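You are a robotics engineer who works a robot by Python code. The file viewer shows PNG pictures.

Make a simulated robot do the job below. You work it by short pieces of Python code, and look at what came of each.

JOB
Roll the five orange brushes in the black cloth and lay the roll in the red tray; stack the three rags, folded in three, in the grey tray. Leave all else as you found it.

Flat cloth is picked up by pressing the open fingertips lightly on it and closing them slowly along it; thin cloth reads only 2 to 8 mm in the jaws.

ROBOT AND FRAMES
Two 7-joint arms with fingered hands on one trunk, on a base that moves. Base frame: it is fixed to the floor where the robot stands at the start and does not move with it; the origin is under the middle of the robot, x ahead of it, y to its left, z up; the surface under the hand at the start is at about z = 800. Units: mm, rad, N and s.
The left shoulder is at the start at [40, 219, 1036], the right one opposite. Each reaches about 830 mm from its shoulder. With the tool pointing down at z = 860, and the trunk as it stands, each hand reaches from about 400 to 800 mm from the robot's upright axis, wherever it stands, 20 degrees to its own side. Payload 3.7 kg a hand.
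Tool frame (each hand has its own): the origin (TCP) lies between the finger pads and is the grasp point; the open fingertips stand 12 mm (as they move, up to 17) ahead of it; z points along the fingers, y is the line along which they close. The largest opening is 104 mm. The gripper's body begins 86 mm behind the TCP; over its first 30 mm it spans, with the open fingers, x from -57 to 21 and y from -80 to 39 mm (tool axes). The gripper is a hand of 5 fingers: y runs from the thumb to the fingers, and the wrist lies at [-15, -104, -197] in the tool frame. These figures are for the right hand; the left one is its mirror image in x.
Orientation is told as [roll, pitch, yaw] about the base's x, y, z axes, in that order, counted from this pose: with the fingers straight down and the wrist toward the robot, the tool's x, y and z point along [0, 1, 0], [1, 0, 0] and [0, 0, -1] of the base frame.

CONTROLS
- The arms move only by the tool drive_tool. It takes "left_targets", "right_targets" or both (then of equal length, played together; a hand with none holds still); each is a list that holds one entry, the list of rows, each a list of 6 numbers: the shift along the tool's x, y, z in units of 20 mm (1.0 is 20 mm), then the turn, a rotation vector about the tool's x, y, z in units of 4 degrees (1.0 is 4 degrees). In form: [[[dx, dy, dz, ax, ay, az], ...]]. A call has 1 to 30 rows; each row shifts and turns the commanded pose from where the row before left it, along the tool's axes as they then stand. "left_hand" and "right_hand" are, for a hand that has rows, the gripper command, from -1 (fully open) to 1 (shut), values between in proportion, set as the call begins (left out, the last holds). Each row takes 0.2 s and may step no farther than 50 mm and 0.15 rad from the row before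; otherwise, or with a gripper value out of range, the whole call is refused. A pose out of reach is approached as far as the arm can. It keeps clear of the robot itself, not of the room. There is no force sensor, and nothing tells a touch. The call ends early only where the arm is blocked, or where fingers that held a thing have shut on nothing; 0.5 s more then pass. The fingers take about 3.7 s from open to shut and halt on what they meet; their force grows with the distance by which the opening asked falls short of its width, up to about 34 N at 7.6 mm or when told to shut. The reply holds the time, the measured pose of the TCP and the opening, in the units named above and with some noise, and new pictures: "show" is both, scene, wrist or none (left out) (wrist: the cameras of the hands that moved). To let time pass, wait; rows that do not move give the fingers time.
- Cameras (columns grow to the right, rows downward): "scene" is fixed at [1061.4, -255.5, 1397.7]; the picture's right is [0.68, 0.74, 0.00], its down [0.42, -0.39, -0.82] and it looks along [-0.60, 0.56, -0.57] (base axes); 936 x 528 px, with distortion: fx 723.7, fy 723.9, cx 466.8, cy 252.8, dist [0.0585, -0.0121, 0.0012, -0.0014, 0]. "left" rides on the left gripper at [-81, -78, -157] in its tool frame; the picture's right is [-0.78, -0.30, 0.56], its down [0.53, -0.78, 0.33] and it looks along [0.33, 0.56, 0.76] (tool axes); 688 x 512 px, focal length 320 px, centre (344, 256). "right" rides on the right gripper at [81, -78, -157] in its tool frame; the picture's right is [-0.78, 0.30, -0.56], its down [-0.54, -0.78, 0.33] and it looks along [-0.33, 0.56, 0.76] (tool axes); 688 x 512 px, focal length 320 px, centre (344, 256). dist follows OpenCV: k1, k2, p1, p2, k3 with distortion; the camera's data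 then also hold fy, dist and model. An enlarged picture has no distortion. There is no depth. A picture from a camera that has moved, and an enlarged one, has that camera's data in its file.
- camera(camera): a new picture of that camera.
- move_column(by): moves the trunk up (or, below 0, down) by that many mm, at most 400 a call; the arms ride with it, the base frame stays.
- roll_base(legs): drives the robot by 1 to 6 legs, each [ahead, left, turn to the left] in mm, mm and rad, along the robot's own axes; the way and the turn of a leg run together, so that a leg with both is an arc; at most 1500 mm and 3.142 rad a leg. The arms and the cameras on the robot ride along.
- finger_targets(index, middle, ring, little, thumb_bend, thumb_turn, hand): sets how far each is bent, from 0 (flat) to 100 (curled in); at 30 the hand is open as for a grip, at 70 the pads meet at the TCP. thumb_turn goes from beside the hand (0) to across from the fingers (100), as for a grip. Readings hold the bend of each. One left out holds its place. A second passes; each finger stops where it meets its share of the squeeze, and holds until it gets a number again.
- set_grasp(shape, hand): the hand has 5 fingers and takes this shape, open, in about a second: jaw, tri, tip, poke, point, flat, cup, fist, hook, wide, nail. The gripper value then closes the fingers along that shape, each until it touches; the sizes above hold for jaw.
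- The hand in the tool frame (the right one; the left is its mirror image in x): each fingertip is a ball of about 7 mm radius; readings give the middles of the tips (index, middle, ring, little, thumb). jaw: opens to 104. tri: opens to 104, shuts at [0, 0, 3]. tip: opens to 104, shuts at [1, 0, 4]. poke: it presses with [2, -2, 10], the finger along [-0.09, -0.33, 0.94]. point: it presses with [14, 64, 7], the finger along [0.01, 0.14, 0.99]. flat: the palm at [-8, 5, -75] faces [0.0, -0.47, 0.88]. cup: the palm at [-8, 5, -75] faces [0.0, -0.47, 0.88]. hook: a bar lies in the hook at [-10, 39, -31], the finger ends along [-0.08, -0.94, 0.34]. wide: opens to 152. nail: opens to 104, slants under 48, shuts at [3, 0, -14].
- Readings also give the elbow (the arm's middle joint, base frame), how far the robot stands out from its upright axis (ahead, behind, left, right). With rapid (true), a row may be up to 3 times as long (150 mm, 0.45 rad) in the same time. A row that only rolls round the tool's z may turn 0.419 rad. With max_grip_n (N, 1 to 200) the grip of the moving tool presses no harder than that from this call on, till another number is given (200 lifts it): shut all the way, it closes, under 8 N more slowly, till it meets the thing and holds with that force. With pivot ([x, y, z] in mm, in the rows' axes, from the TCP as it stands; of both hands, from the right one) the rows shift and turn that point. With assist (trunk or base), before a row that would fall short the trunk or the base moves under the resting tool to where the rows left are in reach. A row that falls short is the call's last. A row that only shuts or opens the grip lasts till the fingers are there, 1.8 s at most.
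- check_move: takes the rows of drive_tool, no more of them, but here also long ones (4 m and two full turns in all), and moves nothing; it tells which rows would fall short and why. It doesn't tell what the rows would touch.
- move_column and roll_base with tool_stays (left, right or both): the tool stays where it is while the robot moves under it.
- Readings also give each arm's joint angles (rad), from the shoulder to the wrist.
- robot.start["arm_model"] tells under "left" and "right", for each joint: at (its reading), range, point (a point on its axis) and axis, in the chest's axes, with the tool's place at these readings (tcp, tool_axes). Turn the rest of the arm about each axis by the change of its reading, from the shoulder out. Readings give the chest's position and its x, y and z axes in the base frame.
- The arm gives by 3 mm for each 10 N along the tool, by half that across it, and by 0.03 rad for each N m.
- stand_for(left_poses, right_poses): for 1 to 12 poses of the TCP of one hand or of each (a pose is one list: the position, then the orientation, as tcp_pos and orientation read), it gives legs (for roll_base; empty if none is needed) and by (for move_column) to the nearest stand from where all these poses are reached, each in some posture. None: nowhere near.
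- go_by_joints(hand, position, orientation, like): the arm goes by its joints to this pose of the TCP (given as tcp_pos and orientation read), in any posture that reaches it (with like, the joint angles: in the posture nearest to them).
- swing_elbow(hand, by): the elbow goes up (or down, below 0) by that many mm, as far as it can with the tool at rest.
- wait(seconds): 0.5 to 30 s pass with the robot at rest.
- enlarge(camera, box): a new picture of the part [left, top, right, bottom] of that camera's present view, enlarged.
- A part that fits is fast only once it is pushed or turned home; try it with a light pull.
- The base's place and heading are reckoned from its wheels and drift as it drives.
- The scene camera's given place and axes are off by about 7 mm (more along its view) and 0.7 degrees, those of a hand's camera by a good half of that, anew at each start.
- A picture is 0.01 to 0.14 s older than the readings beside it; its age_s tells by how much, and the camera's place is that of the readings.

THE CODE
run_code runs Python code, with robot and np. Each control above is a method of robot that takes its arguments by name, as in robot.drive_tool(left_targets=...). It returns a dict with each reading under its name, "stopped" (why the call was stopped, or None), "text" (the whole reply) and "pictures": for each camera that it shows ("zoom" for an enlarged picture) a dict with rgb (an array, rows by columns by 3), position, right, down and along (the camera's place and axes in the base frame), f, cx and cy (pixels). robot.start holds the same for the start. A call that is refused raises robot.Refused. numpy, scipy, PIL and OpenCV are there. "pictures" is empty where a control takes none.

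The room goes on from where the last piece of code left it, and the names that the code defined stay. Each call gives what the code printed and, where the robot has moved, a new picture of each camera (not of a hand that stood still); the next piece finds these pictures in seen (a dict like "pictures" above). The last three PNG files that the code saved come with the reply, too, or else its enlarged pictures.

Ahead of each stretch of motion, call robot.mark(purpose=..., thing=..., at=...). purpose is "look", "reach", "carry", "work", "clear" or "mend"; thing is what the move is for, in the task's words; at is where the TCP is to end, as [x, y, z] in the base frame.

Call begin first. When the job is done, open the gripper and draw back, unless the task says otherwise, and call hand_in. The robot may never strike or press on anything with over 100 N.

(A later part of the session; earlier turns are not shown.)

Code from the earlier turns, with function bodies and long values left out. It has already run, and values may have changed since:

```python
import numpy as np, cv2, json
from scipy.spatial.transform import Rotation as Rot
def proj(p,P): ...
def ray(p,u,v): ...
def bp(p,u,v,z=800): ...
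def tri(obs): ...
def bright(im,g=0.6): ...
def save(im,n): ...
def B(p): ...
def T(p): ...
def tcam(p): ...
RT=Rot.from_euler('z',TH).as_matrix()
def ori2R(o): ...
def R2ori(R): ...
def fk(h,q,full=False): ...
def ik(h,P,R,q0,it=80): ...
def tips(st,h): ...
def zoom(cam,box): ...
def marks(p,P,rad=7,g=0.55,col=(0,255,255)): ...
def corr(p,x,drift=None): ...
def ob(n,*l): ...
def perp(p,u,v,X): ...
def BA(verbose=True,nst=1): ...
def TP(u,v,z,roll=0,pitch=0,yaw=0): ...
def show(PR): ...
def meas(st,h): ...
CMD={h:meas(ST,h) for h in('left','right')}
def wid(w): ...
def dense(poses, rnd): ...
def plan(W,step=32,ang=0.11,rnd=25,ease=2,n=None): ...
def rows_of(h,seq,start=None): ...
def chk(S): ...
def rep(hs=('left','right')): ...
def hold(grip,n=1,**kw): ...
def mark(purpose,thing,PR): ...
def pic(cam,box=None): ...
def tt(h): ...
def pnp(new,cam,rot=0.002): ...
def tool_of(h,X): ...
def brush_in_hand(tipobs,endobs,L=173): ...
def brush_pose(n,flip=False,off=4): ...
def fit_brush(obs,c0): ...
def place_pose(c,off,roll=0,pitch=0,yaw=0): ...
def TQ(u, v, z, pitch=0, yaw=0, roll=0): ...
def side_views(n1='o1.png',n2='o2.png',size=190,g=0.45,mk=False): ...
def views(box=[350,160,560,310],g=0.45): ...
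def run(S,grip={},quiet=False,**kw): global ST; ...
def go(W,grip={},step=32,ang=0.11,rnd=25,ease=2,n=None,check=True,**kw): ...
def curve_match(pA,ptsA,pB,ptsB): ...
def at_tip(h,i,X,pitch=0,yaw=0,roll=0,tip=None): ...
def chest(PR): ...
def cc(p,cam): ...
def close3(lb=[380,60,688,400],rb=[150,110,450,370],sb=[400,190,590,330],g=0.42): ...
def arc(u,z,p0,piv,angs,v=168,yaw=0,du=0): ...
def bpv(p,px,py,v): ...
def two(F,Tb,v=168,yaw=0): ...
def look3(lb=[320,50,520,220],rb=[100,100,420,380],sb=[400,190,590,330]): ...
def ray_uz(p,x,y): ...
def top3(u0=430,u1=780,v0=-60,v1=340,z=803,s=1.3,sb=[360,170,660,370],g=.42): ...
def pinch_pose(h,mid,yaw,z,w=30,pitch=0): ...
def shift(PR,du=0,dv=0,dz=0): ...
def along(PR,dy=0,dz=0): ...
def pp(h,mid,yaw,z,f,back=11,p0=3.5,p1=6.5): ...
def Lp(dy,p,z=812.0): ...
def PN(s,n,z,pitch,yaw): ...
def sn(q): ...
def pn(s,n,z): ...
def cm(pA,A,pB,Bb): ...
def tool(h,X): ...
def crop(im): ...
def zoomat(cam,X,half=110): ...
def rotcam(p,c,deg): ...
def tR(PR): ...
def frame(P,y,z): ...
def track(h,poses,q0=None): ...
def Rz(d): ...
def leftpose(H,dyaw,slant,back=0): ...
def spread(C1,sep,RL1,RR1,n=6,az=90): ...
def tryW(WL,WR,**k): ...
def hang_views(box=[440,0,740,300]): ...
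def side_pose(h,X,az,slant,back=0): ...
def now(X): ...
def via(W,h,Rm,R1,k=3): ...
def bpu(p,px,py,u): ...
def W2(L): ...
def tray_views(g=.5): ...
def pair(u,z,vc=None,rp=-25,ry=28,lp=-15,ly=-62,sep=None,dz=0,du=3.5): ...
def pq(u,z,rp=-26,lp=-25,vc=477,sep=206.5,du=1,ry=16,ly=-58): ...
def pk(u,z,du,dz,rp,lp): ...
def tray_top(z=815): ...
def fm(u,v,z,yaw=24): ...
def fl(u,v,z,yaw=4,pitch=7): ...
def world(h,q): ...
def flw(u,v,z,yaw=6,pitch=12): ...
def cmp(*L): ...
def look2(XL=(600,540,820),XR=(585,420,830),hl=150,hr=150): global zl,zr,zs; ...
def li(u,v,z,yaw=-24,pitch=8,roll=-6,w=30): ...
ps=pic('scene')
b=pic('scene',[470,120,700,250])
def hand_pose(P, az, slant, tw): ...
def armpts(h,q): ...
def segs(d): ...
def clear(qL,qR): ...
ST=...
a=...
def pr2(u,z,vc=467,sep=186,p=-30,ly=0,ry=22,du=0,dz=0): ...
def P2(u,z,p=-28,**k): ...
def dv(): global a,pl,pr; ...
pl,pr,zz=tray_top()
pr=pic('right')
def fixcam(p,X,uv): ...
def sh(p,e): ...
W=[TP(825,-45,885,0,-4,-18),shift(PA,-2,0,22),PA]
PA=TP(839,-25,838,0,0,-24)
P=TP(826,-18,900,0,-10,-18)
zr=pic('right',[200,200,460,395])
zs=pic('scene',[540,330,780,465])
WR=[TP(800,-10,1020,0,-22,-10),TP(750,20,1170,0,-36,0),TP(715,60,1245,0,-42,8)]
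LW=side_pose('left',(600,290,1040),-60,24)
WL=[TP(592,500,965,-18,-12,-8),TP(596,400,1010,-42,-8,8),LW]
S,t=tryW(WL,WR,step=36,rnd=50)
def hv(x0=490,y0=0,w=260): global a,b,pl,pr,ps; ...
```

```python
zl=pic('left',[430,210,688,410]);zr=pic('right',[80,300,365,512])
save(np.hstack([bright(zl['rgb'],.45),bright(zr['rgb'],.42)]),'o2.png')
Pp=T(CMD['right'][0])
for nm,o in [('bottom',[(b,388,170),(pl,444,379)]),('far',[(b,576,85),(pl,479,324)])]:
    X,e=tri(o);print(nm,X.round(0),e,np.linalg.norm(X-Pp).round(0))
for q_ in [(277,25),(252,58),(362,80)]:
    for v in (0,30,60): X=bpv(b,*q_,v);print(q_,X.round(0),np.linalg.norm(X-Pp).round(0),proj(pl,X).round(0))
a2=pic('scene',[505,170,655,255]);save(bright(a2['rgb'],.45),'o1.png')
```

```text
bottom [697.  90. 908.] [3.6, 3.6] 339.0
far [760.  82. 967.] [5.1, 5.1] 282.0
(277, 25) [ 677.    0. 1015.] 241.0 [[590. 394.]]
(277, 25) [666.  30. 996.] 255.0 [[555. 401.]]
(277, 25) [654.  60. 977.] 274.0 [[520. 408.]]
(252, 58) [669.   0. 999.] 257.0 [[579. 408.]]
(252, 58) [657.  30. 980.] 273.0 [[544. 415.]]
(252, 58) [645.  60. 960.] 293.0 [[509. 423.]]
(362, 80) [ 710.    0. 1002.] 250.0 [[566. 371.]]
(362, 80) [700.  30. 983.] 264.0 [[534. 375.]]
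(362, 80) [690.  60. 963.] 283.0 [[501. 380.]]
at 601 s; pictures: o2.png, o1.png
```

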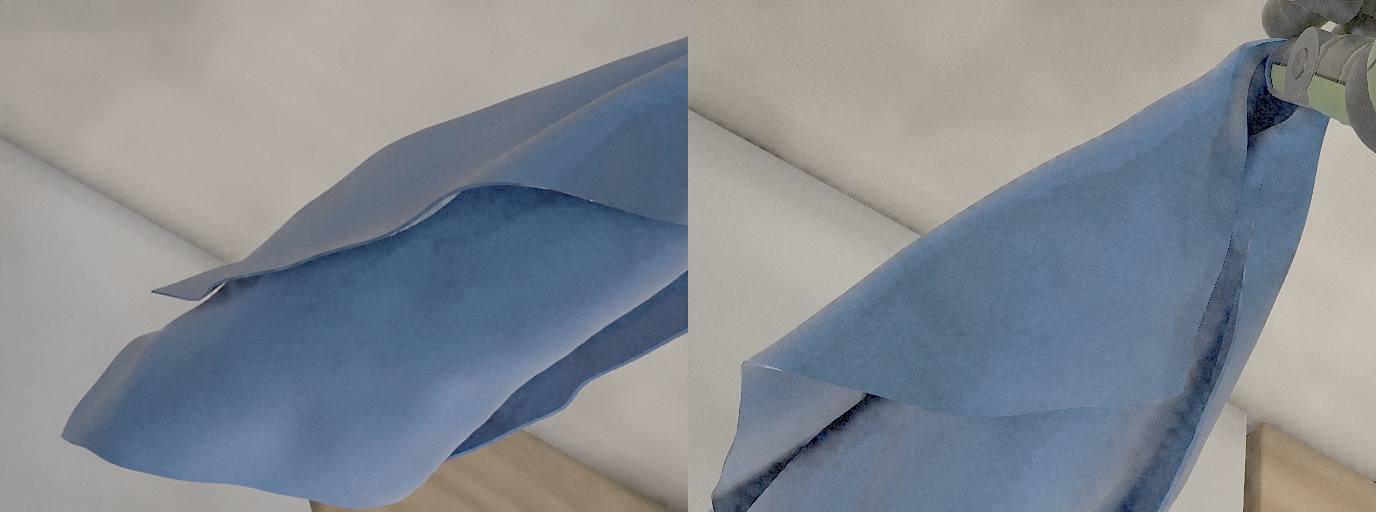

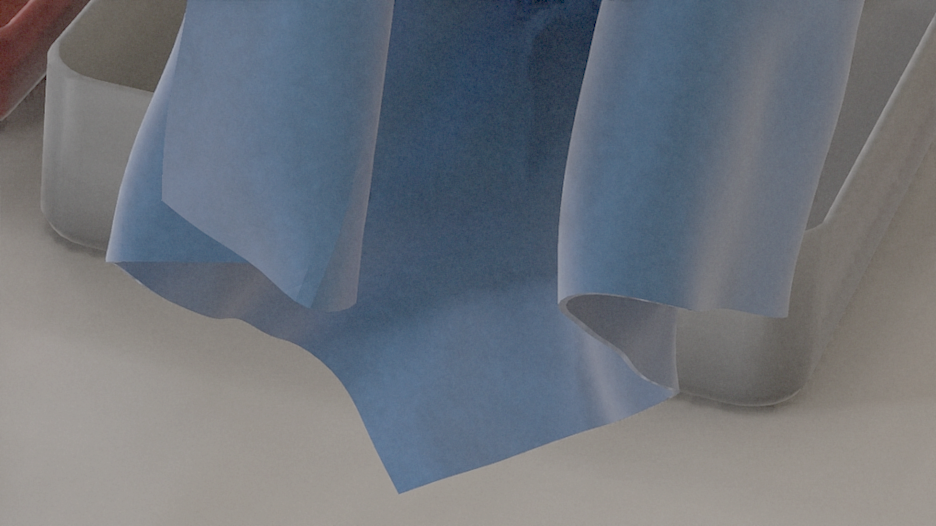

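```python
W=[TP(712,70,1255,0,-42,50),TP(710,80,1262,0,-42,92)]
mark('work','blue rag',W[-1])
go({'right':W},ang=.13);robot.wait(seconds=1.5)
hv(480,0,250)
```

```text
right t 605.0 at [709.5, 81.0, 1262.2, -0.2, -41.8, 92.0] err [-0.5  1.   0.2] w 0.0 q [1.63, 0.37, -0.88, 0.61, 2.34, -1.57, -1.13]
at 607 s; pictures: scene, right, o1.png, o2.png
```

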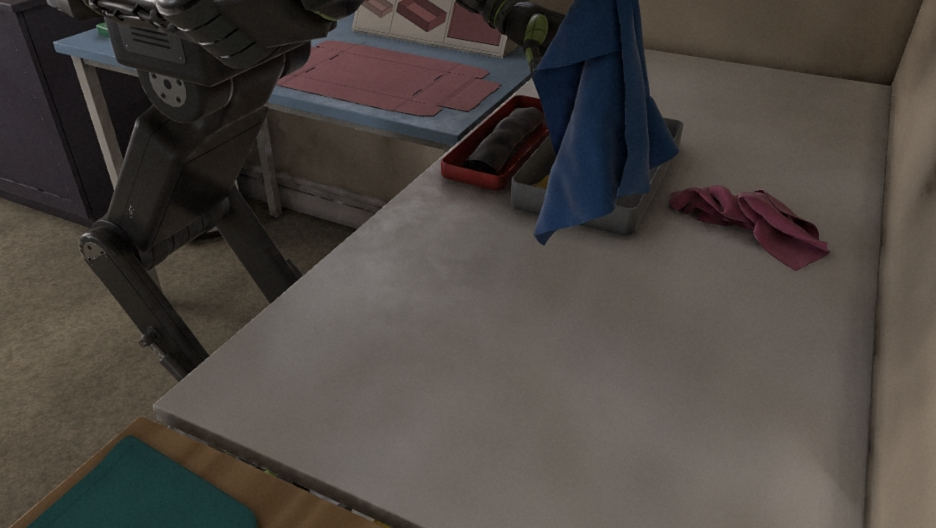

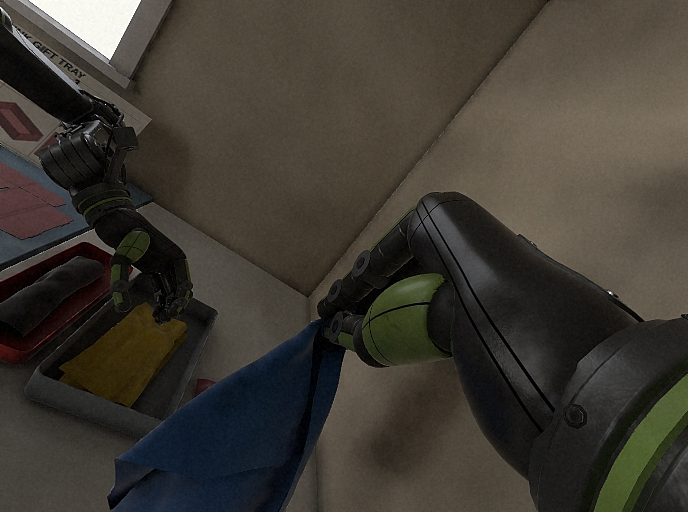

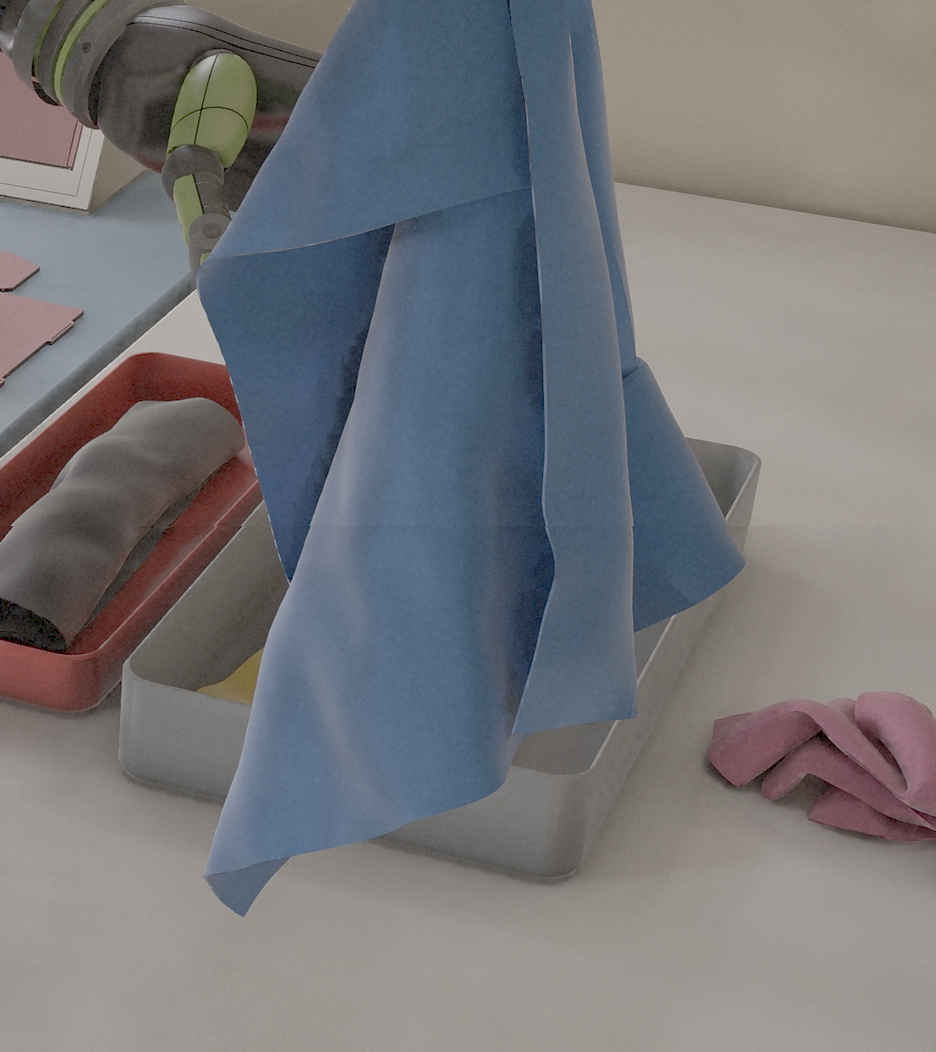

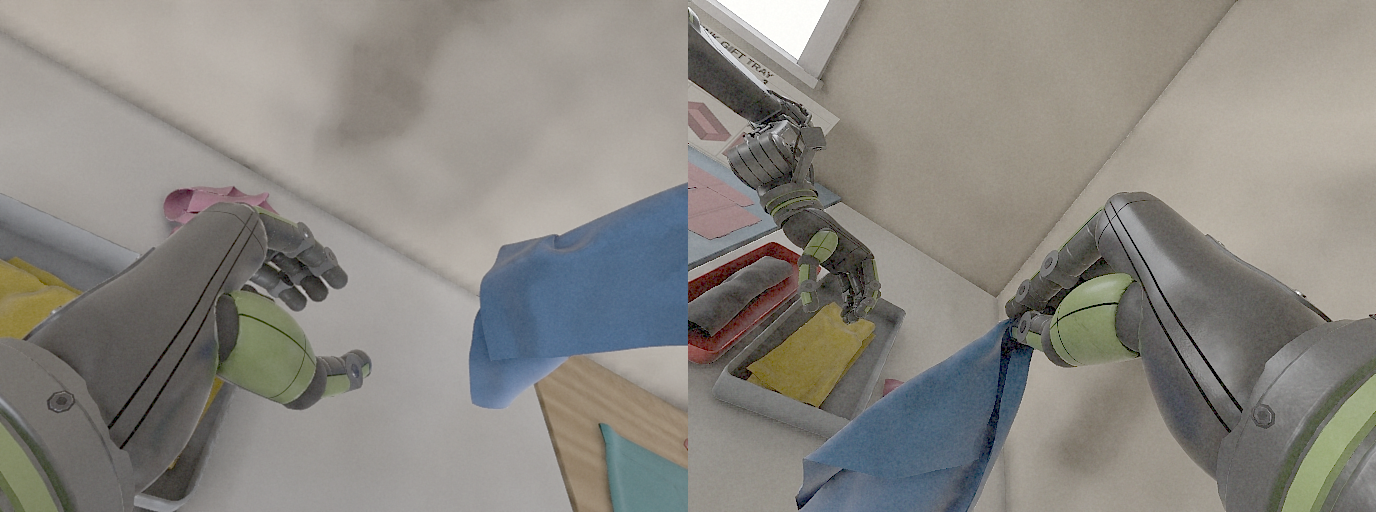

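```python
eS2=np.array([0.3,4,4.])
ac=sh(a,eS2);Pp=T(CMD['right'][0])
E=curve_match(ac,[(215,335),(232,380),(250,450),(270,520)],pl,[(490,360),(560,357),(630,349),(688,345),(760,340)])
E=curve_match(sh(b,eS2),[(290,55)],pl,[(490,360),(560,357),(630,349),(688,345),(760,340)])
o,d=ray(pl,490,360)
for s in range(360,460,15): X=o+s*d;print(s,X.round(0),np.linalg.norm(X-Pp).round(0),proj(sh(b,eS2),X).round(0))
print('fold',tri([(sh(b,eS2),744,40),(pl,500,247)]))
print('bottom',tri([(sh(b,eS2),244,390),(pl,472,402)]),'corner3',bpv(sh(b,eS2),513,208,40))
```

```text
[ 644.3   86.4 1104.4] [0.0, 0.0]
[ 629.6  141.  1067.6] [0.0, 0.0]
[ 645.7  118.  1056.8] [0.0, 0.0]
[ 658.7  104.7 1042.2] [0.0, 0.0]
[ 666.3  105.3 1024.3] [0.0, 0.0]
360 [678. 109. 993.] 272.0 [[323. 147.]]
375 [686. 100. 986.] 278.0 [[334. 190.]]
390 [695.  90. 978.] 285.0 [[346. 232.]]
405 [703.  80. 970.] 292.0 [[358. 276.]]
420 [711.  70. 962.] 300.0 [[370. 320.]]
435 [719.  61. 954.] 309.0 [[383. 364.]]
450 [728.  51. 946.] 318.0 [[395. 409.]]
fold (array([ 794.10862891,  122.29423323, 1050.35591406]), [2.2, 2.2])
bottom (array([674.19112211,  69.19481373, 925.5208634 ]), [0.9, 0.9]) corner3 [ 756.55915075   40.         1028.64682965]
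at 607 s; pictures: none, as the robot has not moved
```

```python
WR=[TP(700,92,1262,0,-42,50),TP(690,105,1262,0,-42,6)]
WL=[side_pose('left',(612,272,1040),-58,23),side_pose('left',(632,245,1040),-55,22)]
mark('reach','blue rag',WL[-1])
go({'left':WL,'right':WR},ang=.13);robot.wait(seconds=1.5)
hv(470,0,250)
```

```text
left t 610.0 at [633.6, 244.7, 1039.4, -67.7, 0.4, 35.1] err [ 1.6 -0.3 -0.6] w 38.8 q [0.8, 0.78, -1.06, 2.25, 0.02, -1.13, 2.45]
right t 610.0 at [688.1, 105.6, 1262.4, -0.4, -42.0, 6.1] err [-1.9  0.6  0.4] w 0.0 q [1.84, 0.61, -1.39, 1.98, 0.58, -1.37, 1.3]
at 612 s; pictures: scene, right, left, o1.png, o2.png
```

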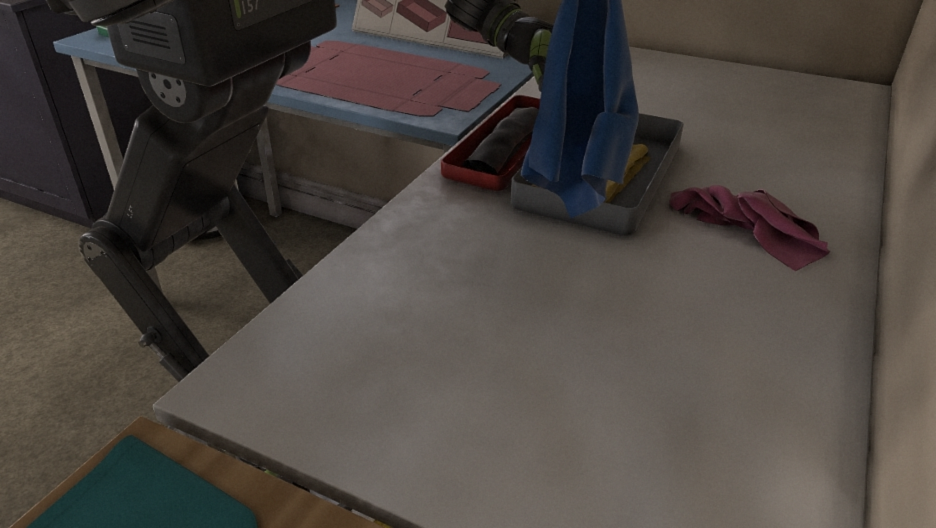

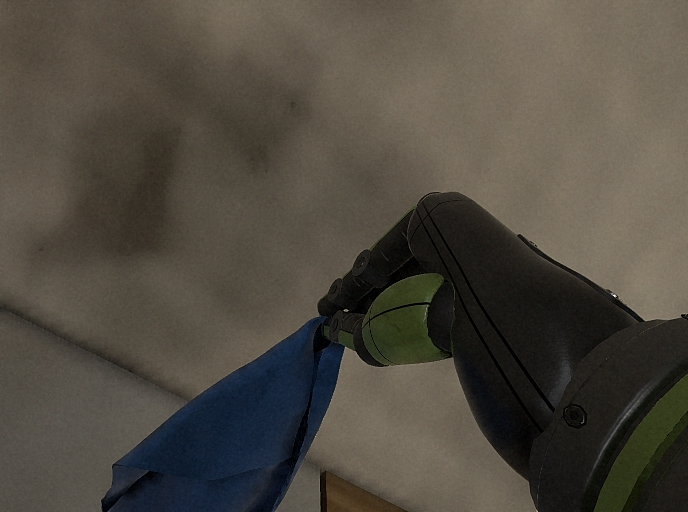

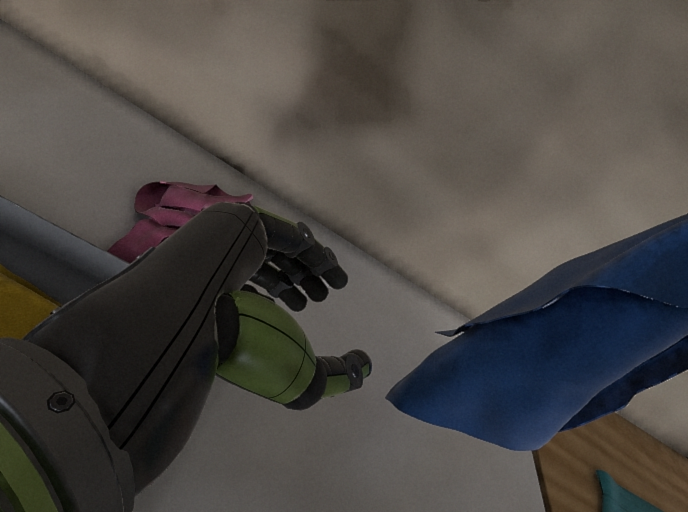

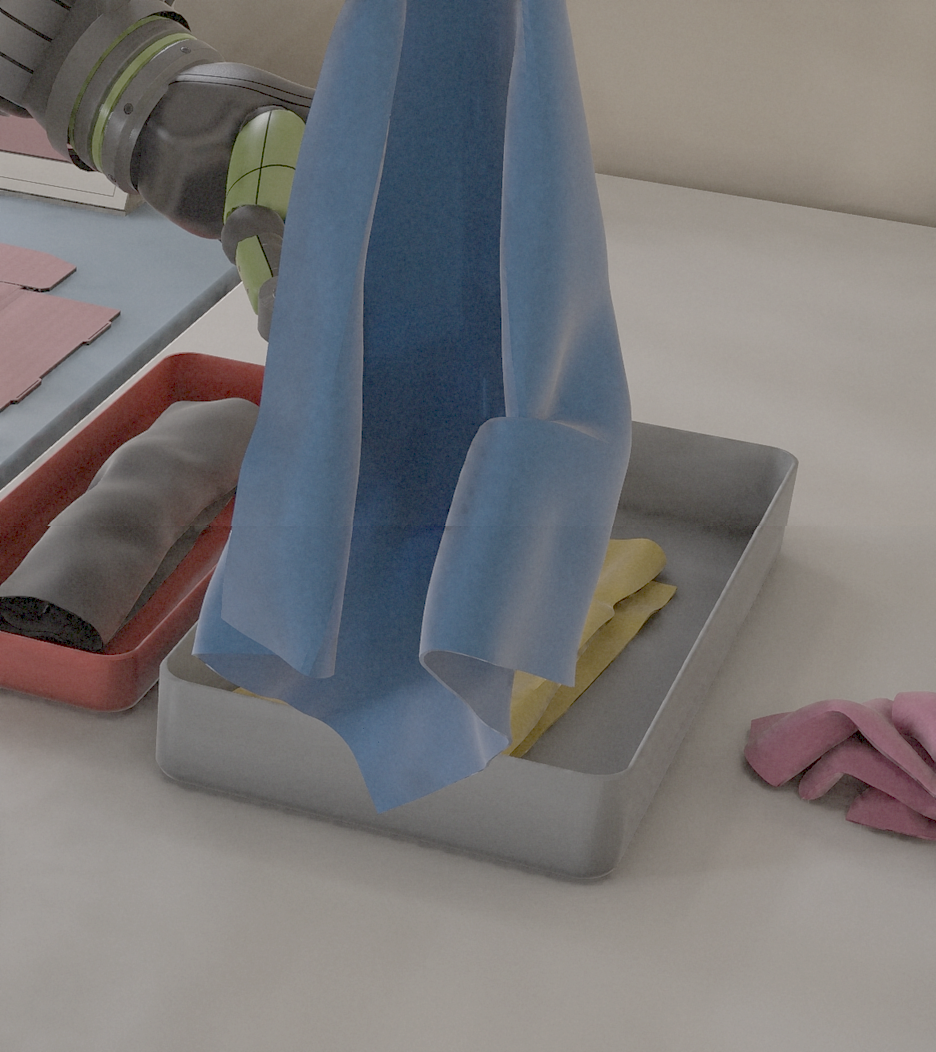

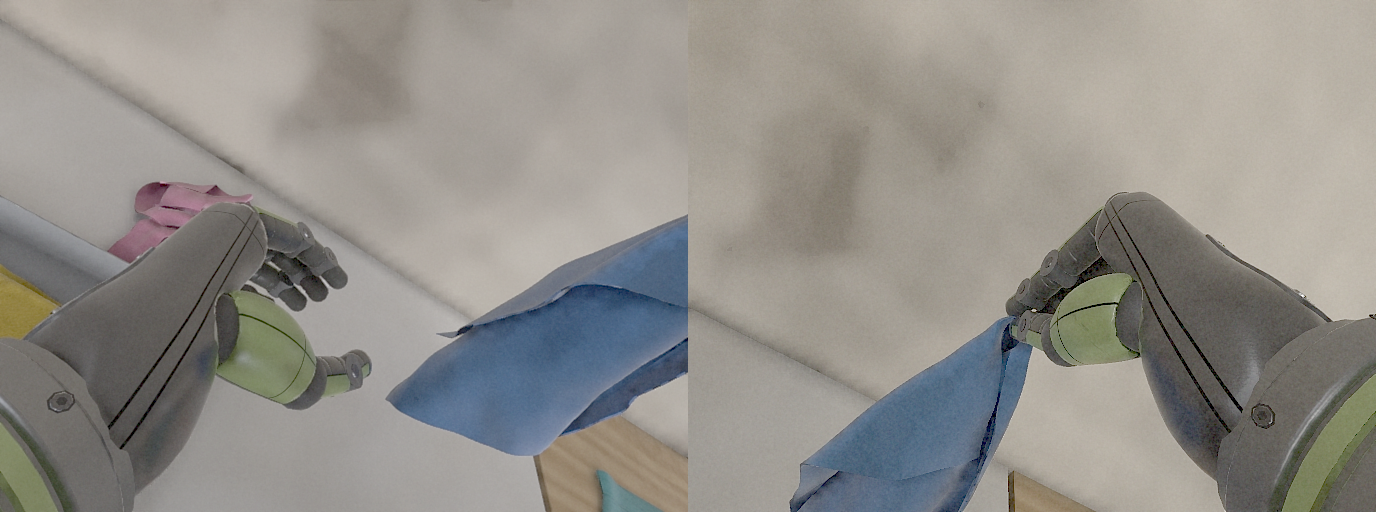

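```python
Pp=T(meas(ST,'right')[0]);zl_old=zl
zl=pic('left',[400,240,640,419]);save(bright(zl['rgb'],.42),'o1.png')
old=sh(zl_old,Pp-np.array([714.9,60.7,1245.6]))
bc=sh(b,eS2);ac=sh(a,eS2)
print(tri([(pl,435,333),(bc,574,160)]),tri([(pl,435,333),(old,152,292)]),tri([(pl,386,398),(bc,383,286)]))
print('old/new bottom',tri([(pl,386,398),(old,62,436)]))
print('pinch',Pp)
for q_ in [(520,140),(470,130),(425,128)]:
    print(q_,[bp(bc,*q_,z).round(0).tolist() for z in (985,995,1005)])
```

```text
(array([734.87634465, 130.94108508, 990.19105893]), [5.8, 5.8]) (array([727.94478896, 128.31344532, 985.94420787]), [2.8, 2.8]) (array([680.52574942, 137.83157895, 927.77428609]), [0.9, 0.9])
old/new bottom (array([679.90282225, 133.27773584, 920.9764696 ]), [3.9, 3.9])
pinch [ 688.12228495  105.61785341 1262.4       ]
(520, 140) [[717.0, 153.0, 985.0], [721.0, 135.0, 995.0], [726.0, 116.0, 1005.0]]
(470, 130) [[700.0, 152.0, 985.0], [705.0, 133.0, 995.0], [711.0, 115.0, 1005.0]]
(425, 128) [[687.0, 146.0, 985.0], [693.0, 128.0, 995.0], [698.0, 110.0, 1005.0]]
at 612 s; pictures: o1.png
```

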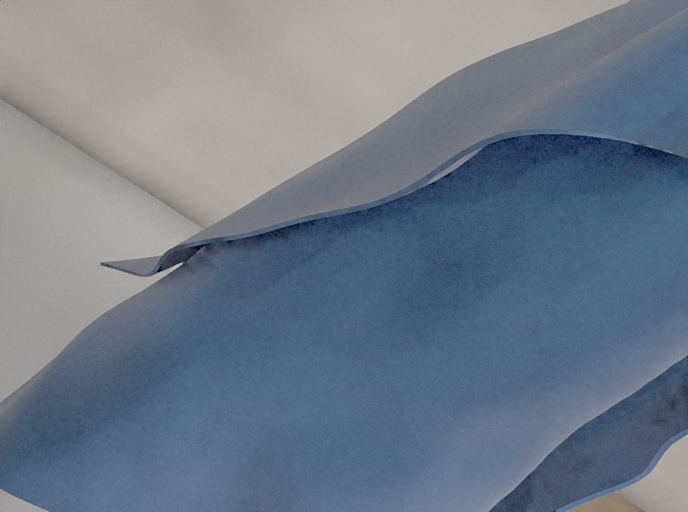

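```python
o,d=ray(zl,102,264)
for ang in (-76,-81,-86,-91):
    R_=Rot.from_euler('z',ang,degrees=True).as_matrix();c0=np.array([709.5,81,1262.2])
    p1=R_@(np.array([678,109,993.])-c0)+Pp;p2=R_@(np.array([728,51,946.])-c0)+Pp;d2=(p2-p1)/np.linalg.norm(p2-p1)
    s=np.linalg.lstsq(np.c_[d,-d2],p1-o,rcond=None)[0];print(ang,(o+s[0]*d).round(0),(p1+s[1]*d2).round(0))
print(o,d)
for q1_,q2_ in [((148,273),(200,298)),((200,242),(232,280)),((500,136),(470,185))]: print(tri([(zl,*q1_),(old,*q2_)]))
```

```text
-76 [ 712.  142. 1004.] [711. 148. 997.]
-81 [ 715.  140. 1001.] [714. 145. 996.]
-86 [717. 138. 999.] [717. 142. 996.]
-91 [720. 137. 998.] [719. 139. 995.]
[ 505.13393531  291.53982173 1177.84668962] [ 0.66991078 -0.48385018 -0.56312392]
(array([ 700.55208739,  136.86298665, 1016.81837558]), [2.6, 2.6])
(array([ 704.95420658,  131.86908961, 1031.75251249]), [4.0, 4.0])
(array([ 679.83853078,  134.28471194, 1121.72073664]), [1.5, 1.5])
at 612 s; pictures: none, as the robot has not moved
```

```python
AZ,SL=-45,6
Pg=np.array([717,131,1019.])
W=[side_pose('left',Pg,AZ,SL,52)]
S=plan({'left':W},step=22);t=chk(S)['text'];print(t[:100],track('left',S['left']+[side_pose('left',Pg,AZ,SL,0)]))
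pl_old=pl;zl_old=zl
if t.startswith('every'):
    mark('reach','blue rag',W[-1])
    run(S,{'left':30});robot.wait(seconds=0.5)
    zl=pic('left',[280,220,560,428]);a=pic('scene',[500,60,700,173])
    save(bright(zl['rgb'],.42),'o1.png');save(bright(a['rgb'],.45),'o2.png')
```

```text
every row is in reach
left fingertips at the last pose, as now bent (base frame): [[599.0, 414.0, 10 (array([ 0.72734062,  0.24951687, -1.09894431,  1.70908153, -0.56778832,
       -1.06243566,  2.75729017]), np.float64(0.0008500255670386645), np.float64(0.24467983306766028))
left t 614.9 at [681.5, 167.9, 1023.8, -83.8, 0.3, 45.1] err [ 1.1  0.4 -0.6] w 30.4 q [0.61, 0.35, -1.02, 1.92, -0.56, -1.09, 2.66]
at 616 s; pictures: scene, left, o1.png, o2.png
```

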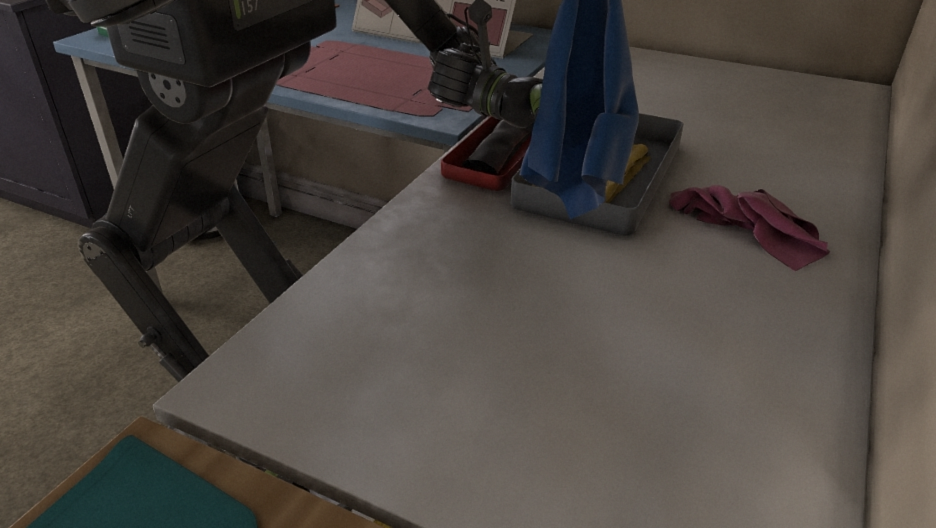

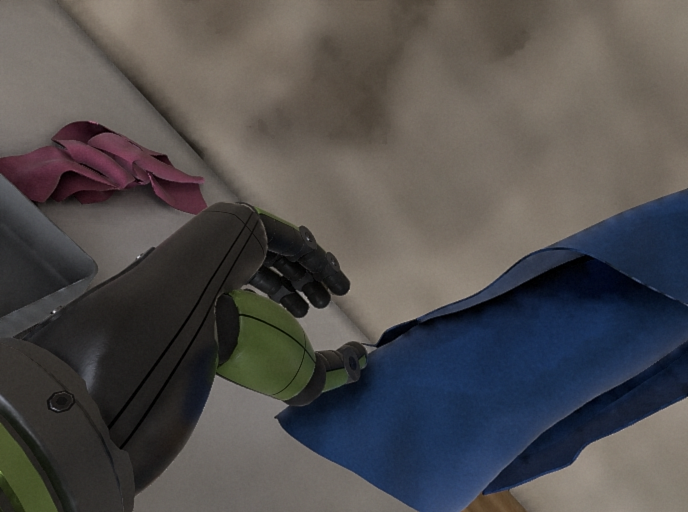

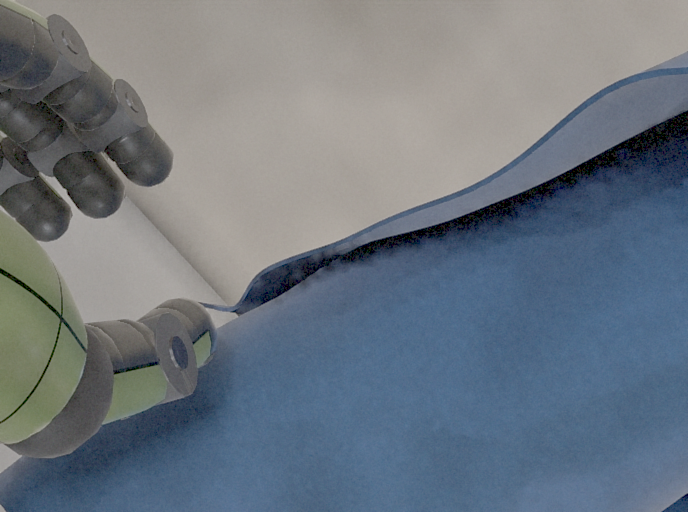

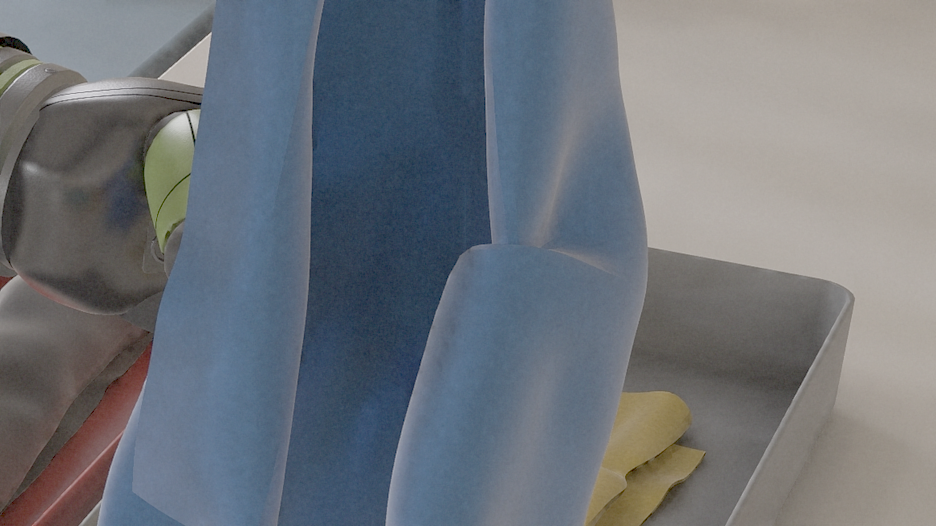

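```python
for q1_,q2_ in [((203,304),(102,264)),((238,310),(148,273)),((262,272),(170,250)),((625,82),(500,136))]: print(tri([(zl,*q1_),(zl_old,*q2_)]))
print('edge');E=curve_match(zl,[(238,310),(250,287),(280,262),(335,245),(400,213),(480,183),(540,143)],zl_old,[(102,264),(148,273),(160,258),(180,246),(230,238),(330,212),(400,195),(450,160),(500,136),(560,132)])
o,d=ray(zl,238,310)
for ang in (-81,-86,-91):
    R_=Rot.from_euler('z',ang,degrees=True).as_matrix();c0=np.array([709.5,81,1262.2])
    p1=R_@(np.array([678,109,993.])-c0)+Pp;p2=R_@(np.array([728,51,946.])-c0)+Pp;d2=(p2-p1)/np.linalg.norm(p2-p1)
    s=np.linalg.lstsq(np.c_[d,-d2],p1-o,rcond=None)[0];print(ang,(o+s[0]*d).round(0),(p1+s[1]*d2).round(0))
zz=pic('left',[345,305,435,372]);save(bright(zz['rgb'],.4),'o1.png')
```

```text
(array([733.52429129, 125.76345359, 988.39172959]), [2.5, 2.5])
(array([ 718.41030247,  124.31787363, 1006.91065353]), [1.3, 1.3])
(array([ 707.50145614,  135.2332452 , 1027.47861395]), [1.1, 1.1])
(array([ 660.61678665,  150.5129348 , 1127.07756929]), [0.9, 0.9])
edge
[ 724.6  120.9 1004.4] [0.0, 0.0]
[ 714.5  129.8 1018.6] [0.1, 0.1]
[ 702.1  136.9 1037.2] [0.1, 0.1]
[ 693.7  136.6 1055.9] [0.2, 0.2]
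[ 681.3  141.  1077.1] [0.2, 0.2]
[ 673.3  141.4 1096.2] [0.0, 0.0]
[ 670.3  143.6 1110.1] [0.0, 0.0]
-81 [ 714.  126. 1011.] [711. 142. 994.]
-86 [ 717.  125. 1009.] [715. 140. 994.]
-91 [ 719.  123. 1008.] [718. 138. 994.]
at 616 s; pictures: o1.png
```

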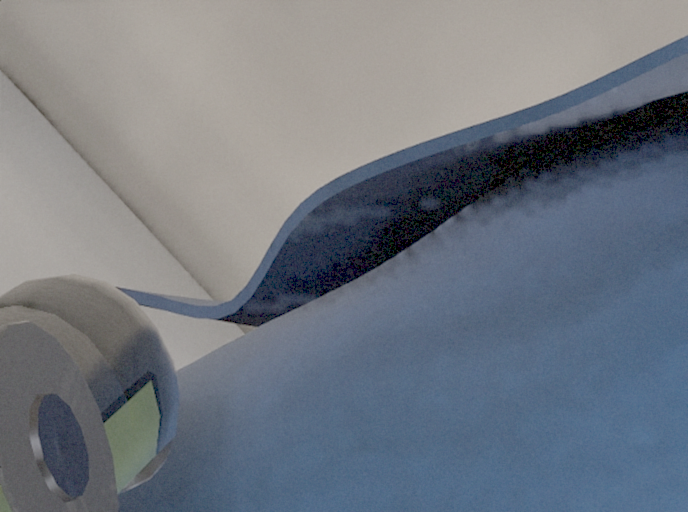

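```python
yv=np.array([.94,.14,.3]);zv=np.array([.12,-.99,.08])
Pg=np.array([718,121,1013.])+6*yv
G=frame(Pg,yv,zv)
W=[frame(Pg+[-8,52,4],[.88,.42,.2],[.42,-.9,0]),frame(Pg+[-3,30,0],yv,zv)]
S=plan({'left':W},step=16,rnd=15);t=chk(S)['text'];print(t[:100],track('left',S['left']+[G]))
zl_old=zl
if t.startswith('every'):
    mark('reach','blue rag',G)
    run(S,{'left':26})
    zl=pic('left',[290,240,490,389]);a=pic('scene',[540,70,700,160])
    save(bright(zl['rgb'],.42),'o1.png');save(bright(a['rgb'],.45),'o2.png')
```

```text
every row is in reach
left fingertips at the last pose, as now bent (base frame): [[645.0, 396.0, 10 (array([ 0.51017058,  0.05769786, -0.40635324,  1.26912512, -1.05720249,
        0.44202202,  2.76260699]), np.float64(0.0007889582474120092), np.float64(0.029999999999999805))
left t 617.9 at [721.7, 152.2, 1015.0, -94.9, -17.1, 8.5] err [1.1 0.4 0.2] w 27.9 q [0.57, 0.26, -0.62, 1.31, -0.58, 0.34, 2.52]
at 618 s; pictures: scene, left, o1.png, o2.png
```

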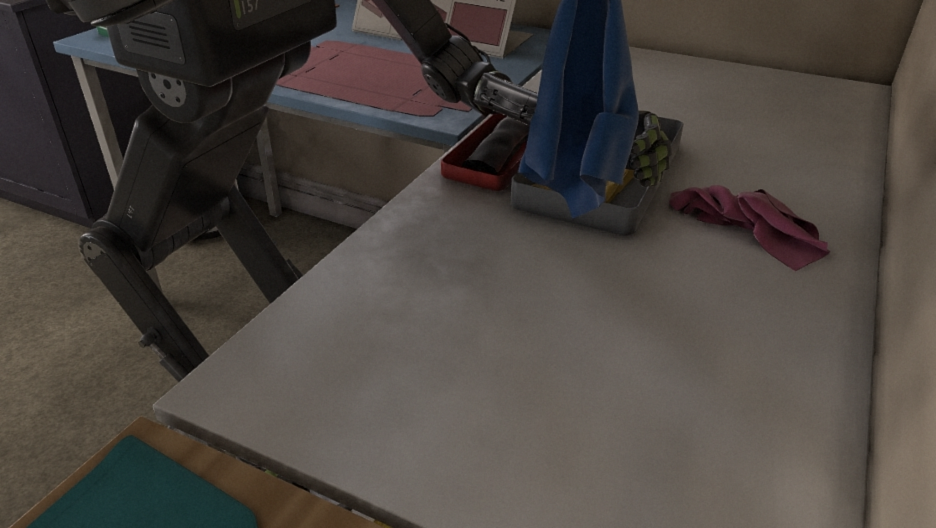

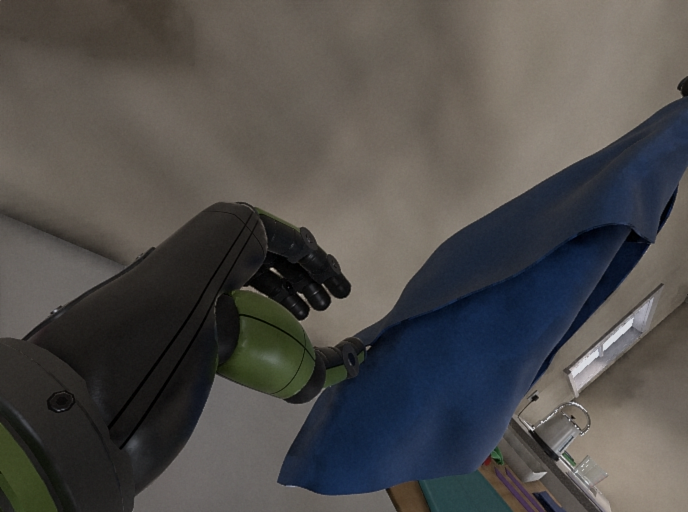

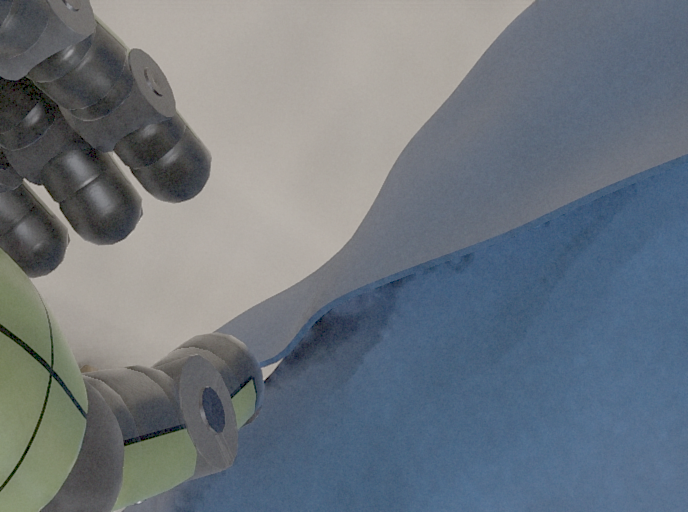

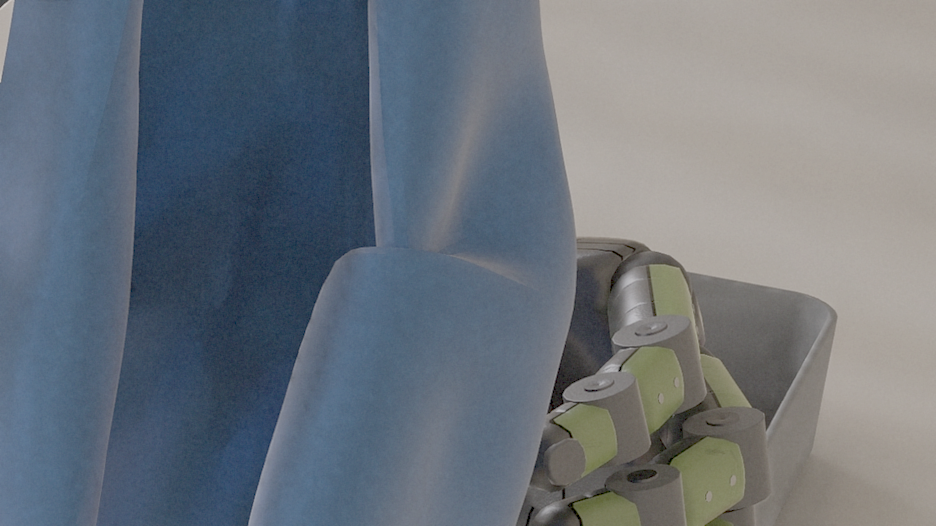

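```python
for q1_,q2_ in [((278,357),(238,310)),((330,305),(262,272))]: print(tri([(zl,*q1_),(zl_old,*q2_)]))
E=curve_match(zl,[(278,357),(300,333),(330,305),(400,274),(480,243)],zl_old,[(203,304),(238,310),(250,287),(262,272),(280,262),(335,245),(400,213),(480,183)])
print(tt('left').round(0))
Rl=RT.T@CMD['left'][1];print(((E-Pg)@Rl).round(0))
```

```text
(array([ 708.80305451,  128.70992494, 1015.13726707]), [1.0, 1.0])
(array([ 704.70697861,  136.08479226, 1030.36485521]), [0.3, 0.3])
[ 709.1  129.4 1016.1] [0.0, 0.0]
[ 707.1  133.1 1022.8] [0.0, 0.0]
[ 705.1  135.7 1030.6] [0.0, 0.0]
[ 699.2  137.  1043.2] [0.1, 0.1]
[ 692.9  137.1 1056.1] [0.1, 0.1]
[[ 739.  152. 1027.]
 [ 745.  152. 1011.]
 [ 750.  154.  995.]
 [ 754.  167.  980.]
 [ 704.  146. 1010.]]
[[ -6. -12.  -9.]
 [-13. -12. -12.]
 [-21. -11. -15.]
 [-35. -12. -16.]
 [-49. -14. -16.]]
at 618 s; pictures: none, as the robot has not moved
```

```python
K=np.array([709,129.4,1016.]);Rl=RT.T@CMD['left'][1];xv,yv,zv=Rl.T
Pg=K+8*zv+5*yv+1*xv
G=frame(Pg,yv,zv)
mark('reach','blue rag',G)
go({'left':[frame(Pg-26*zv,yv,zv),G]},{'left':22},step=8,rnd=5);robot.wait(seconds=0.5)
zl=pic('left',[290,240,490,389]);a=pic('scene',[540,90,700,180])
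save(bright(zl['rgb'],.42),'o1.png');save(bright(a['rgb'],.45),'o2.png')
```

```text
left t 619.8 at [717.3, 122.9, 1016.7, -94.8, -17.0, 8.5] err [ 2.3  0.7 -0.5] w 20.8 q [0.57, 0.21, -0.65, 1.32, -0.59, 0.29, 2.5]
at 620 s; pictures: scene, left, o1.png, o2.png
```

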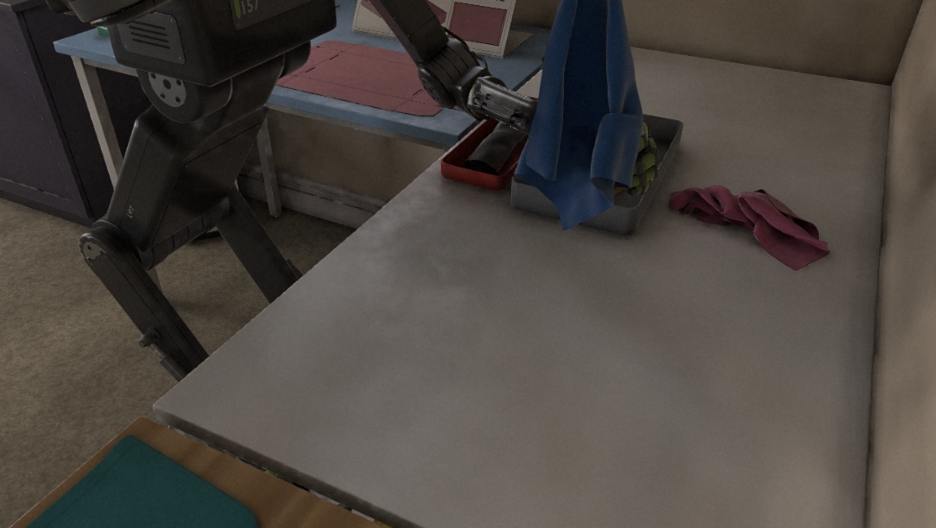

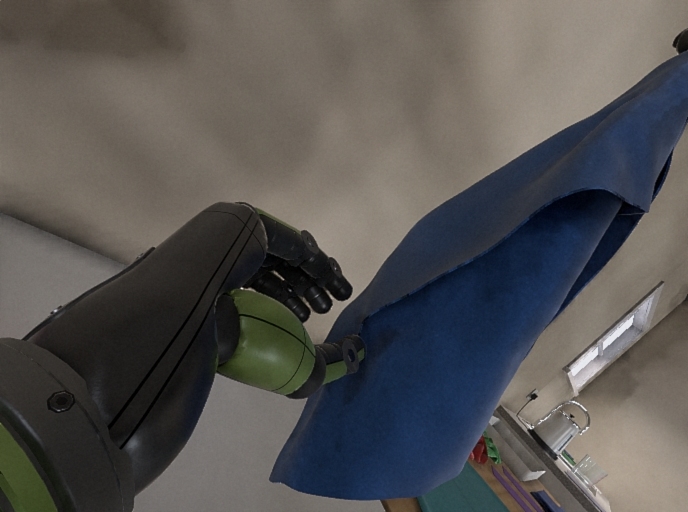

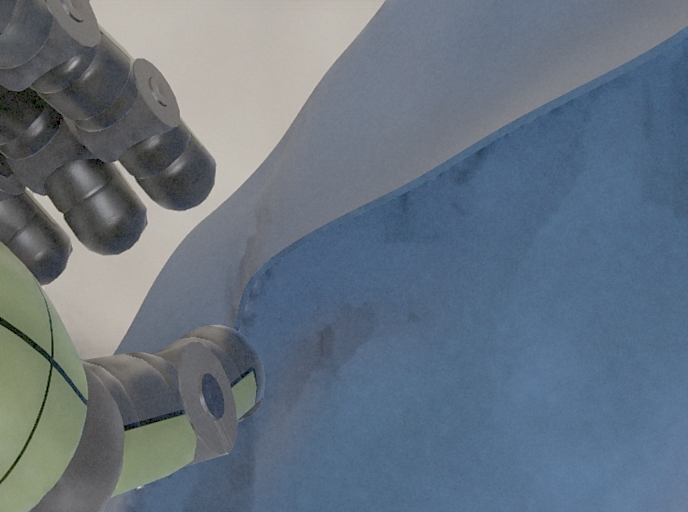

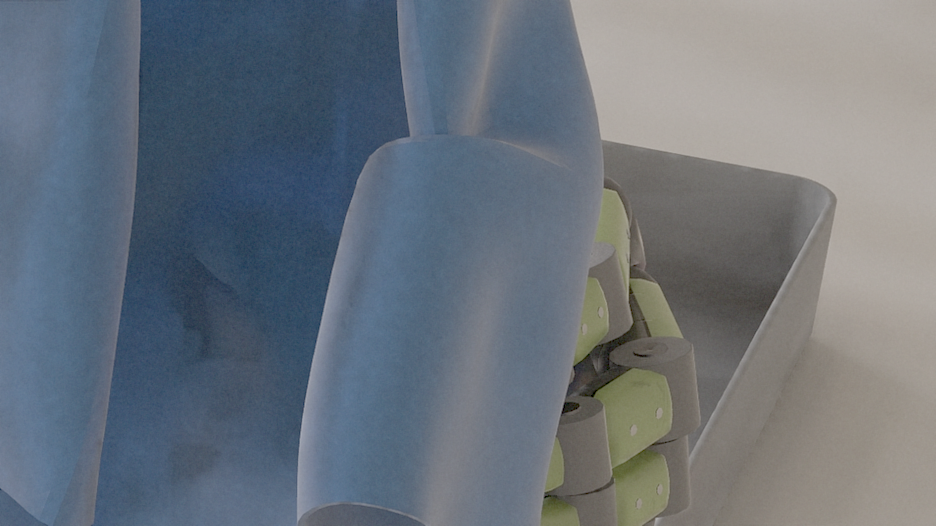

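```python
print('C',tri([(pl_old,386,398),(bc,383,286)]))
print('short');Es=curve_match(bc,[(365,252),(345,215),(310,188),(265,170),(225,148),(195,125)],pl_old,[(386,398),(410,417),(455,430),(490,448),(530,456),(548,445),(565,432)])
print('long');El=curve_match(bc,[(420,268),(465,245),(508,215)],pl_old,[(386,398),(400,380),(420,362),(430,352),(455,340)])
```

```text
C (array([680.52574942, 137.83157895, 927.77428609]), [0.9, 0.9])
short
[672.9 142.  936.9] [0.2, 0.2]
[664.2 143.3 948. ] [0.1, 0.1]
[653.9 135.6 959.2] [0.0, 0.0]
[648.6 106.6 978.9] [0.0, 0.0]
[640.9  90.7 992.7] [0.1, 0.1]
[ 636.7   74.9 1007.1] [0.0, 0.0]
long
[694.6 133.4 941.5] [0.1, 0.1]
[710.7 125.2 959. ] [0.0, 0.0]
[725.9 114.8 979.5] [0.0, 0.0]
at 620 s; pictures: none, as the robot has not moved
```

```python
AZ,SL=-46,-22
Cp=np.array([706,147,995.]);Rz_=Rot.from_euler('z',-25,degrees=True).as_matrix()
s_=Rz_@np.array([-.62,.2,.76]);l_=Rz_@np.array([.68,-.27,.68])
Pg=Cp+19*s_+8*l_
pre=side_pose('left',Pg+[-48,52,-8],AZ,SL)
WL=[frame(T(CMD['left'][0])-52*zv,yv,zv),side_pose('left',(680,198,1012),-60,-10),pre]
WR=[CMD['right'],TP(695,110,1296,0,-42,-6),TP(700,115,1330,0,-42,-19)]
S=plan({'left':WL,'right':WR},step=22,rnd=12);t=chk(S)['text'];print(t[:200])
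print(track('left',S['left']),track('left',S['left']+plan({'left':[pre]})['left'][-1:]+[side_pose('left',Pg,AZ,SL)]),track('right',S['right']))
```

```text
every row is in reach
left fingertips at the last pose, as now bent (base frame): [[554.0, 430.0, 1014.0], [560.0, 428.0, 998.0], [563.0, 427.0, 982.0], [557.0, 431.0, 963.0], [540.0, 397.0, 1008.0]]

(array([-0.06140156, -0.37143   , -0.10255261,  1.73162076, -0.78155001,
        0.19701952,  2.23176018]), np.float64(0.00046748893151407985), np.float64(0.02999999999999997)) (array([ 0.12967124, -0.37143   , -0.19767467,  1.50034441,  0.14220598,
        0.1970689 ,  1.31179195]), np.float64(0.0007836752326991564), np.float64(0.02999999999999997)) (array([ 2.01235278,  0.26224237, -1.42118183,  1.6165168 ,  0.59370044,
       -1.80238051,  1.37772495]), np.float64(0.0007192483278021937), np.float64(0.2047494938308212))
at 620 s; pictures: scene
```

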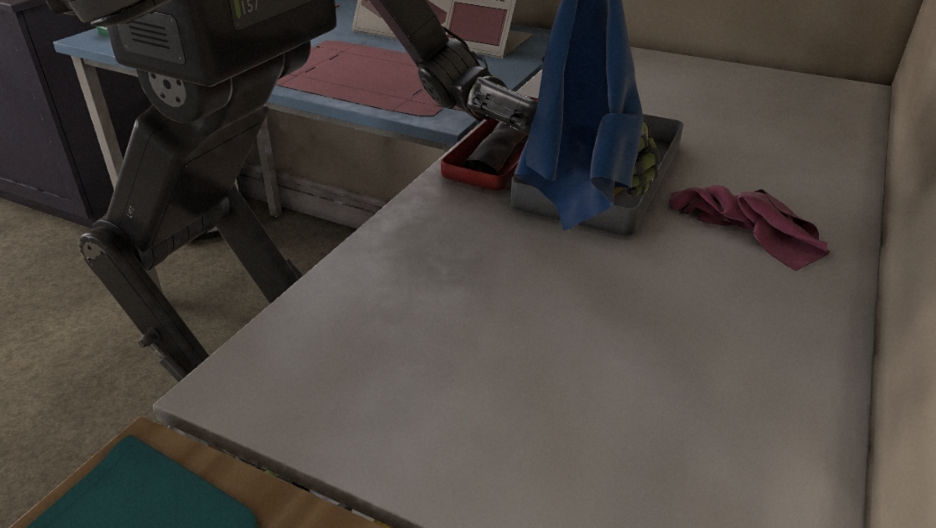

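```python
WL=[frame(T(CMD['left'][0])-45*zv,yv,zv),side_pose('left',(690,190,1020),-58,4),side_pose('left',(668,196,1015),-44,0),pre]
WR=[CMD['right'],TP(692,107,1275,0,-42,2),TP(696,111,1305,0,-42,-9),TP(700,115,1330,0,-42,-19)]
S=plan({'left':WL,'right':WR},step=22,rnd=12);t=chk(S)['text'];print(t[:100])
q,w,mg=track('left',S['left']);print(q.round(2),w,mg,{k:v.round(0).tolist() for k,v in armpts('left',q).items()})
q,w,mg=track('left',[side_pose('left',Pg+[-24,26,-4],AZ,SL),side_pose('left',Pg,AZ,SL)],q);print(q.round(2),w,mg)
```

```text
every row is in reach
left fingertips at the last pose, as now bent (base frame): [[555.0, 431.0, 10
[-0.06 -0.37 -0.1   1.73 -0.78  0.2   2.23] 0.0005358848775144565 0.029999999999999805 {'sh': [162.0, 393.0, 1198.0], 'el': [162.0, 277.0, 902.0], 'wr': [455.0, 258.0, 919.0], 'pal': [594.0, 236.0, 981.0], 'tcp': [653.0, 203.0, 1007.0], 'cam': [475.0, 276.0, 1023.0]}
[ 0.13 -0.37 -0.2   1.5   0.14  0.2   1.31] 0.0004456512609603318 0.02999999999999997
at 620 s; pictures: scene
```

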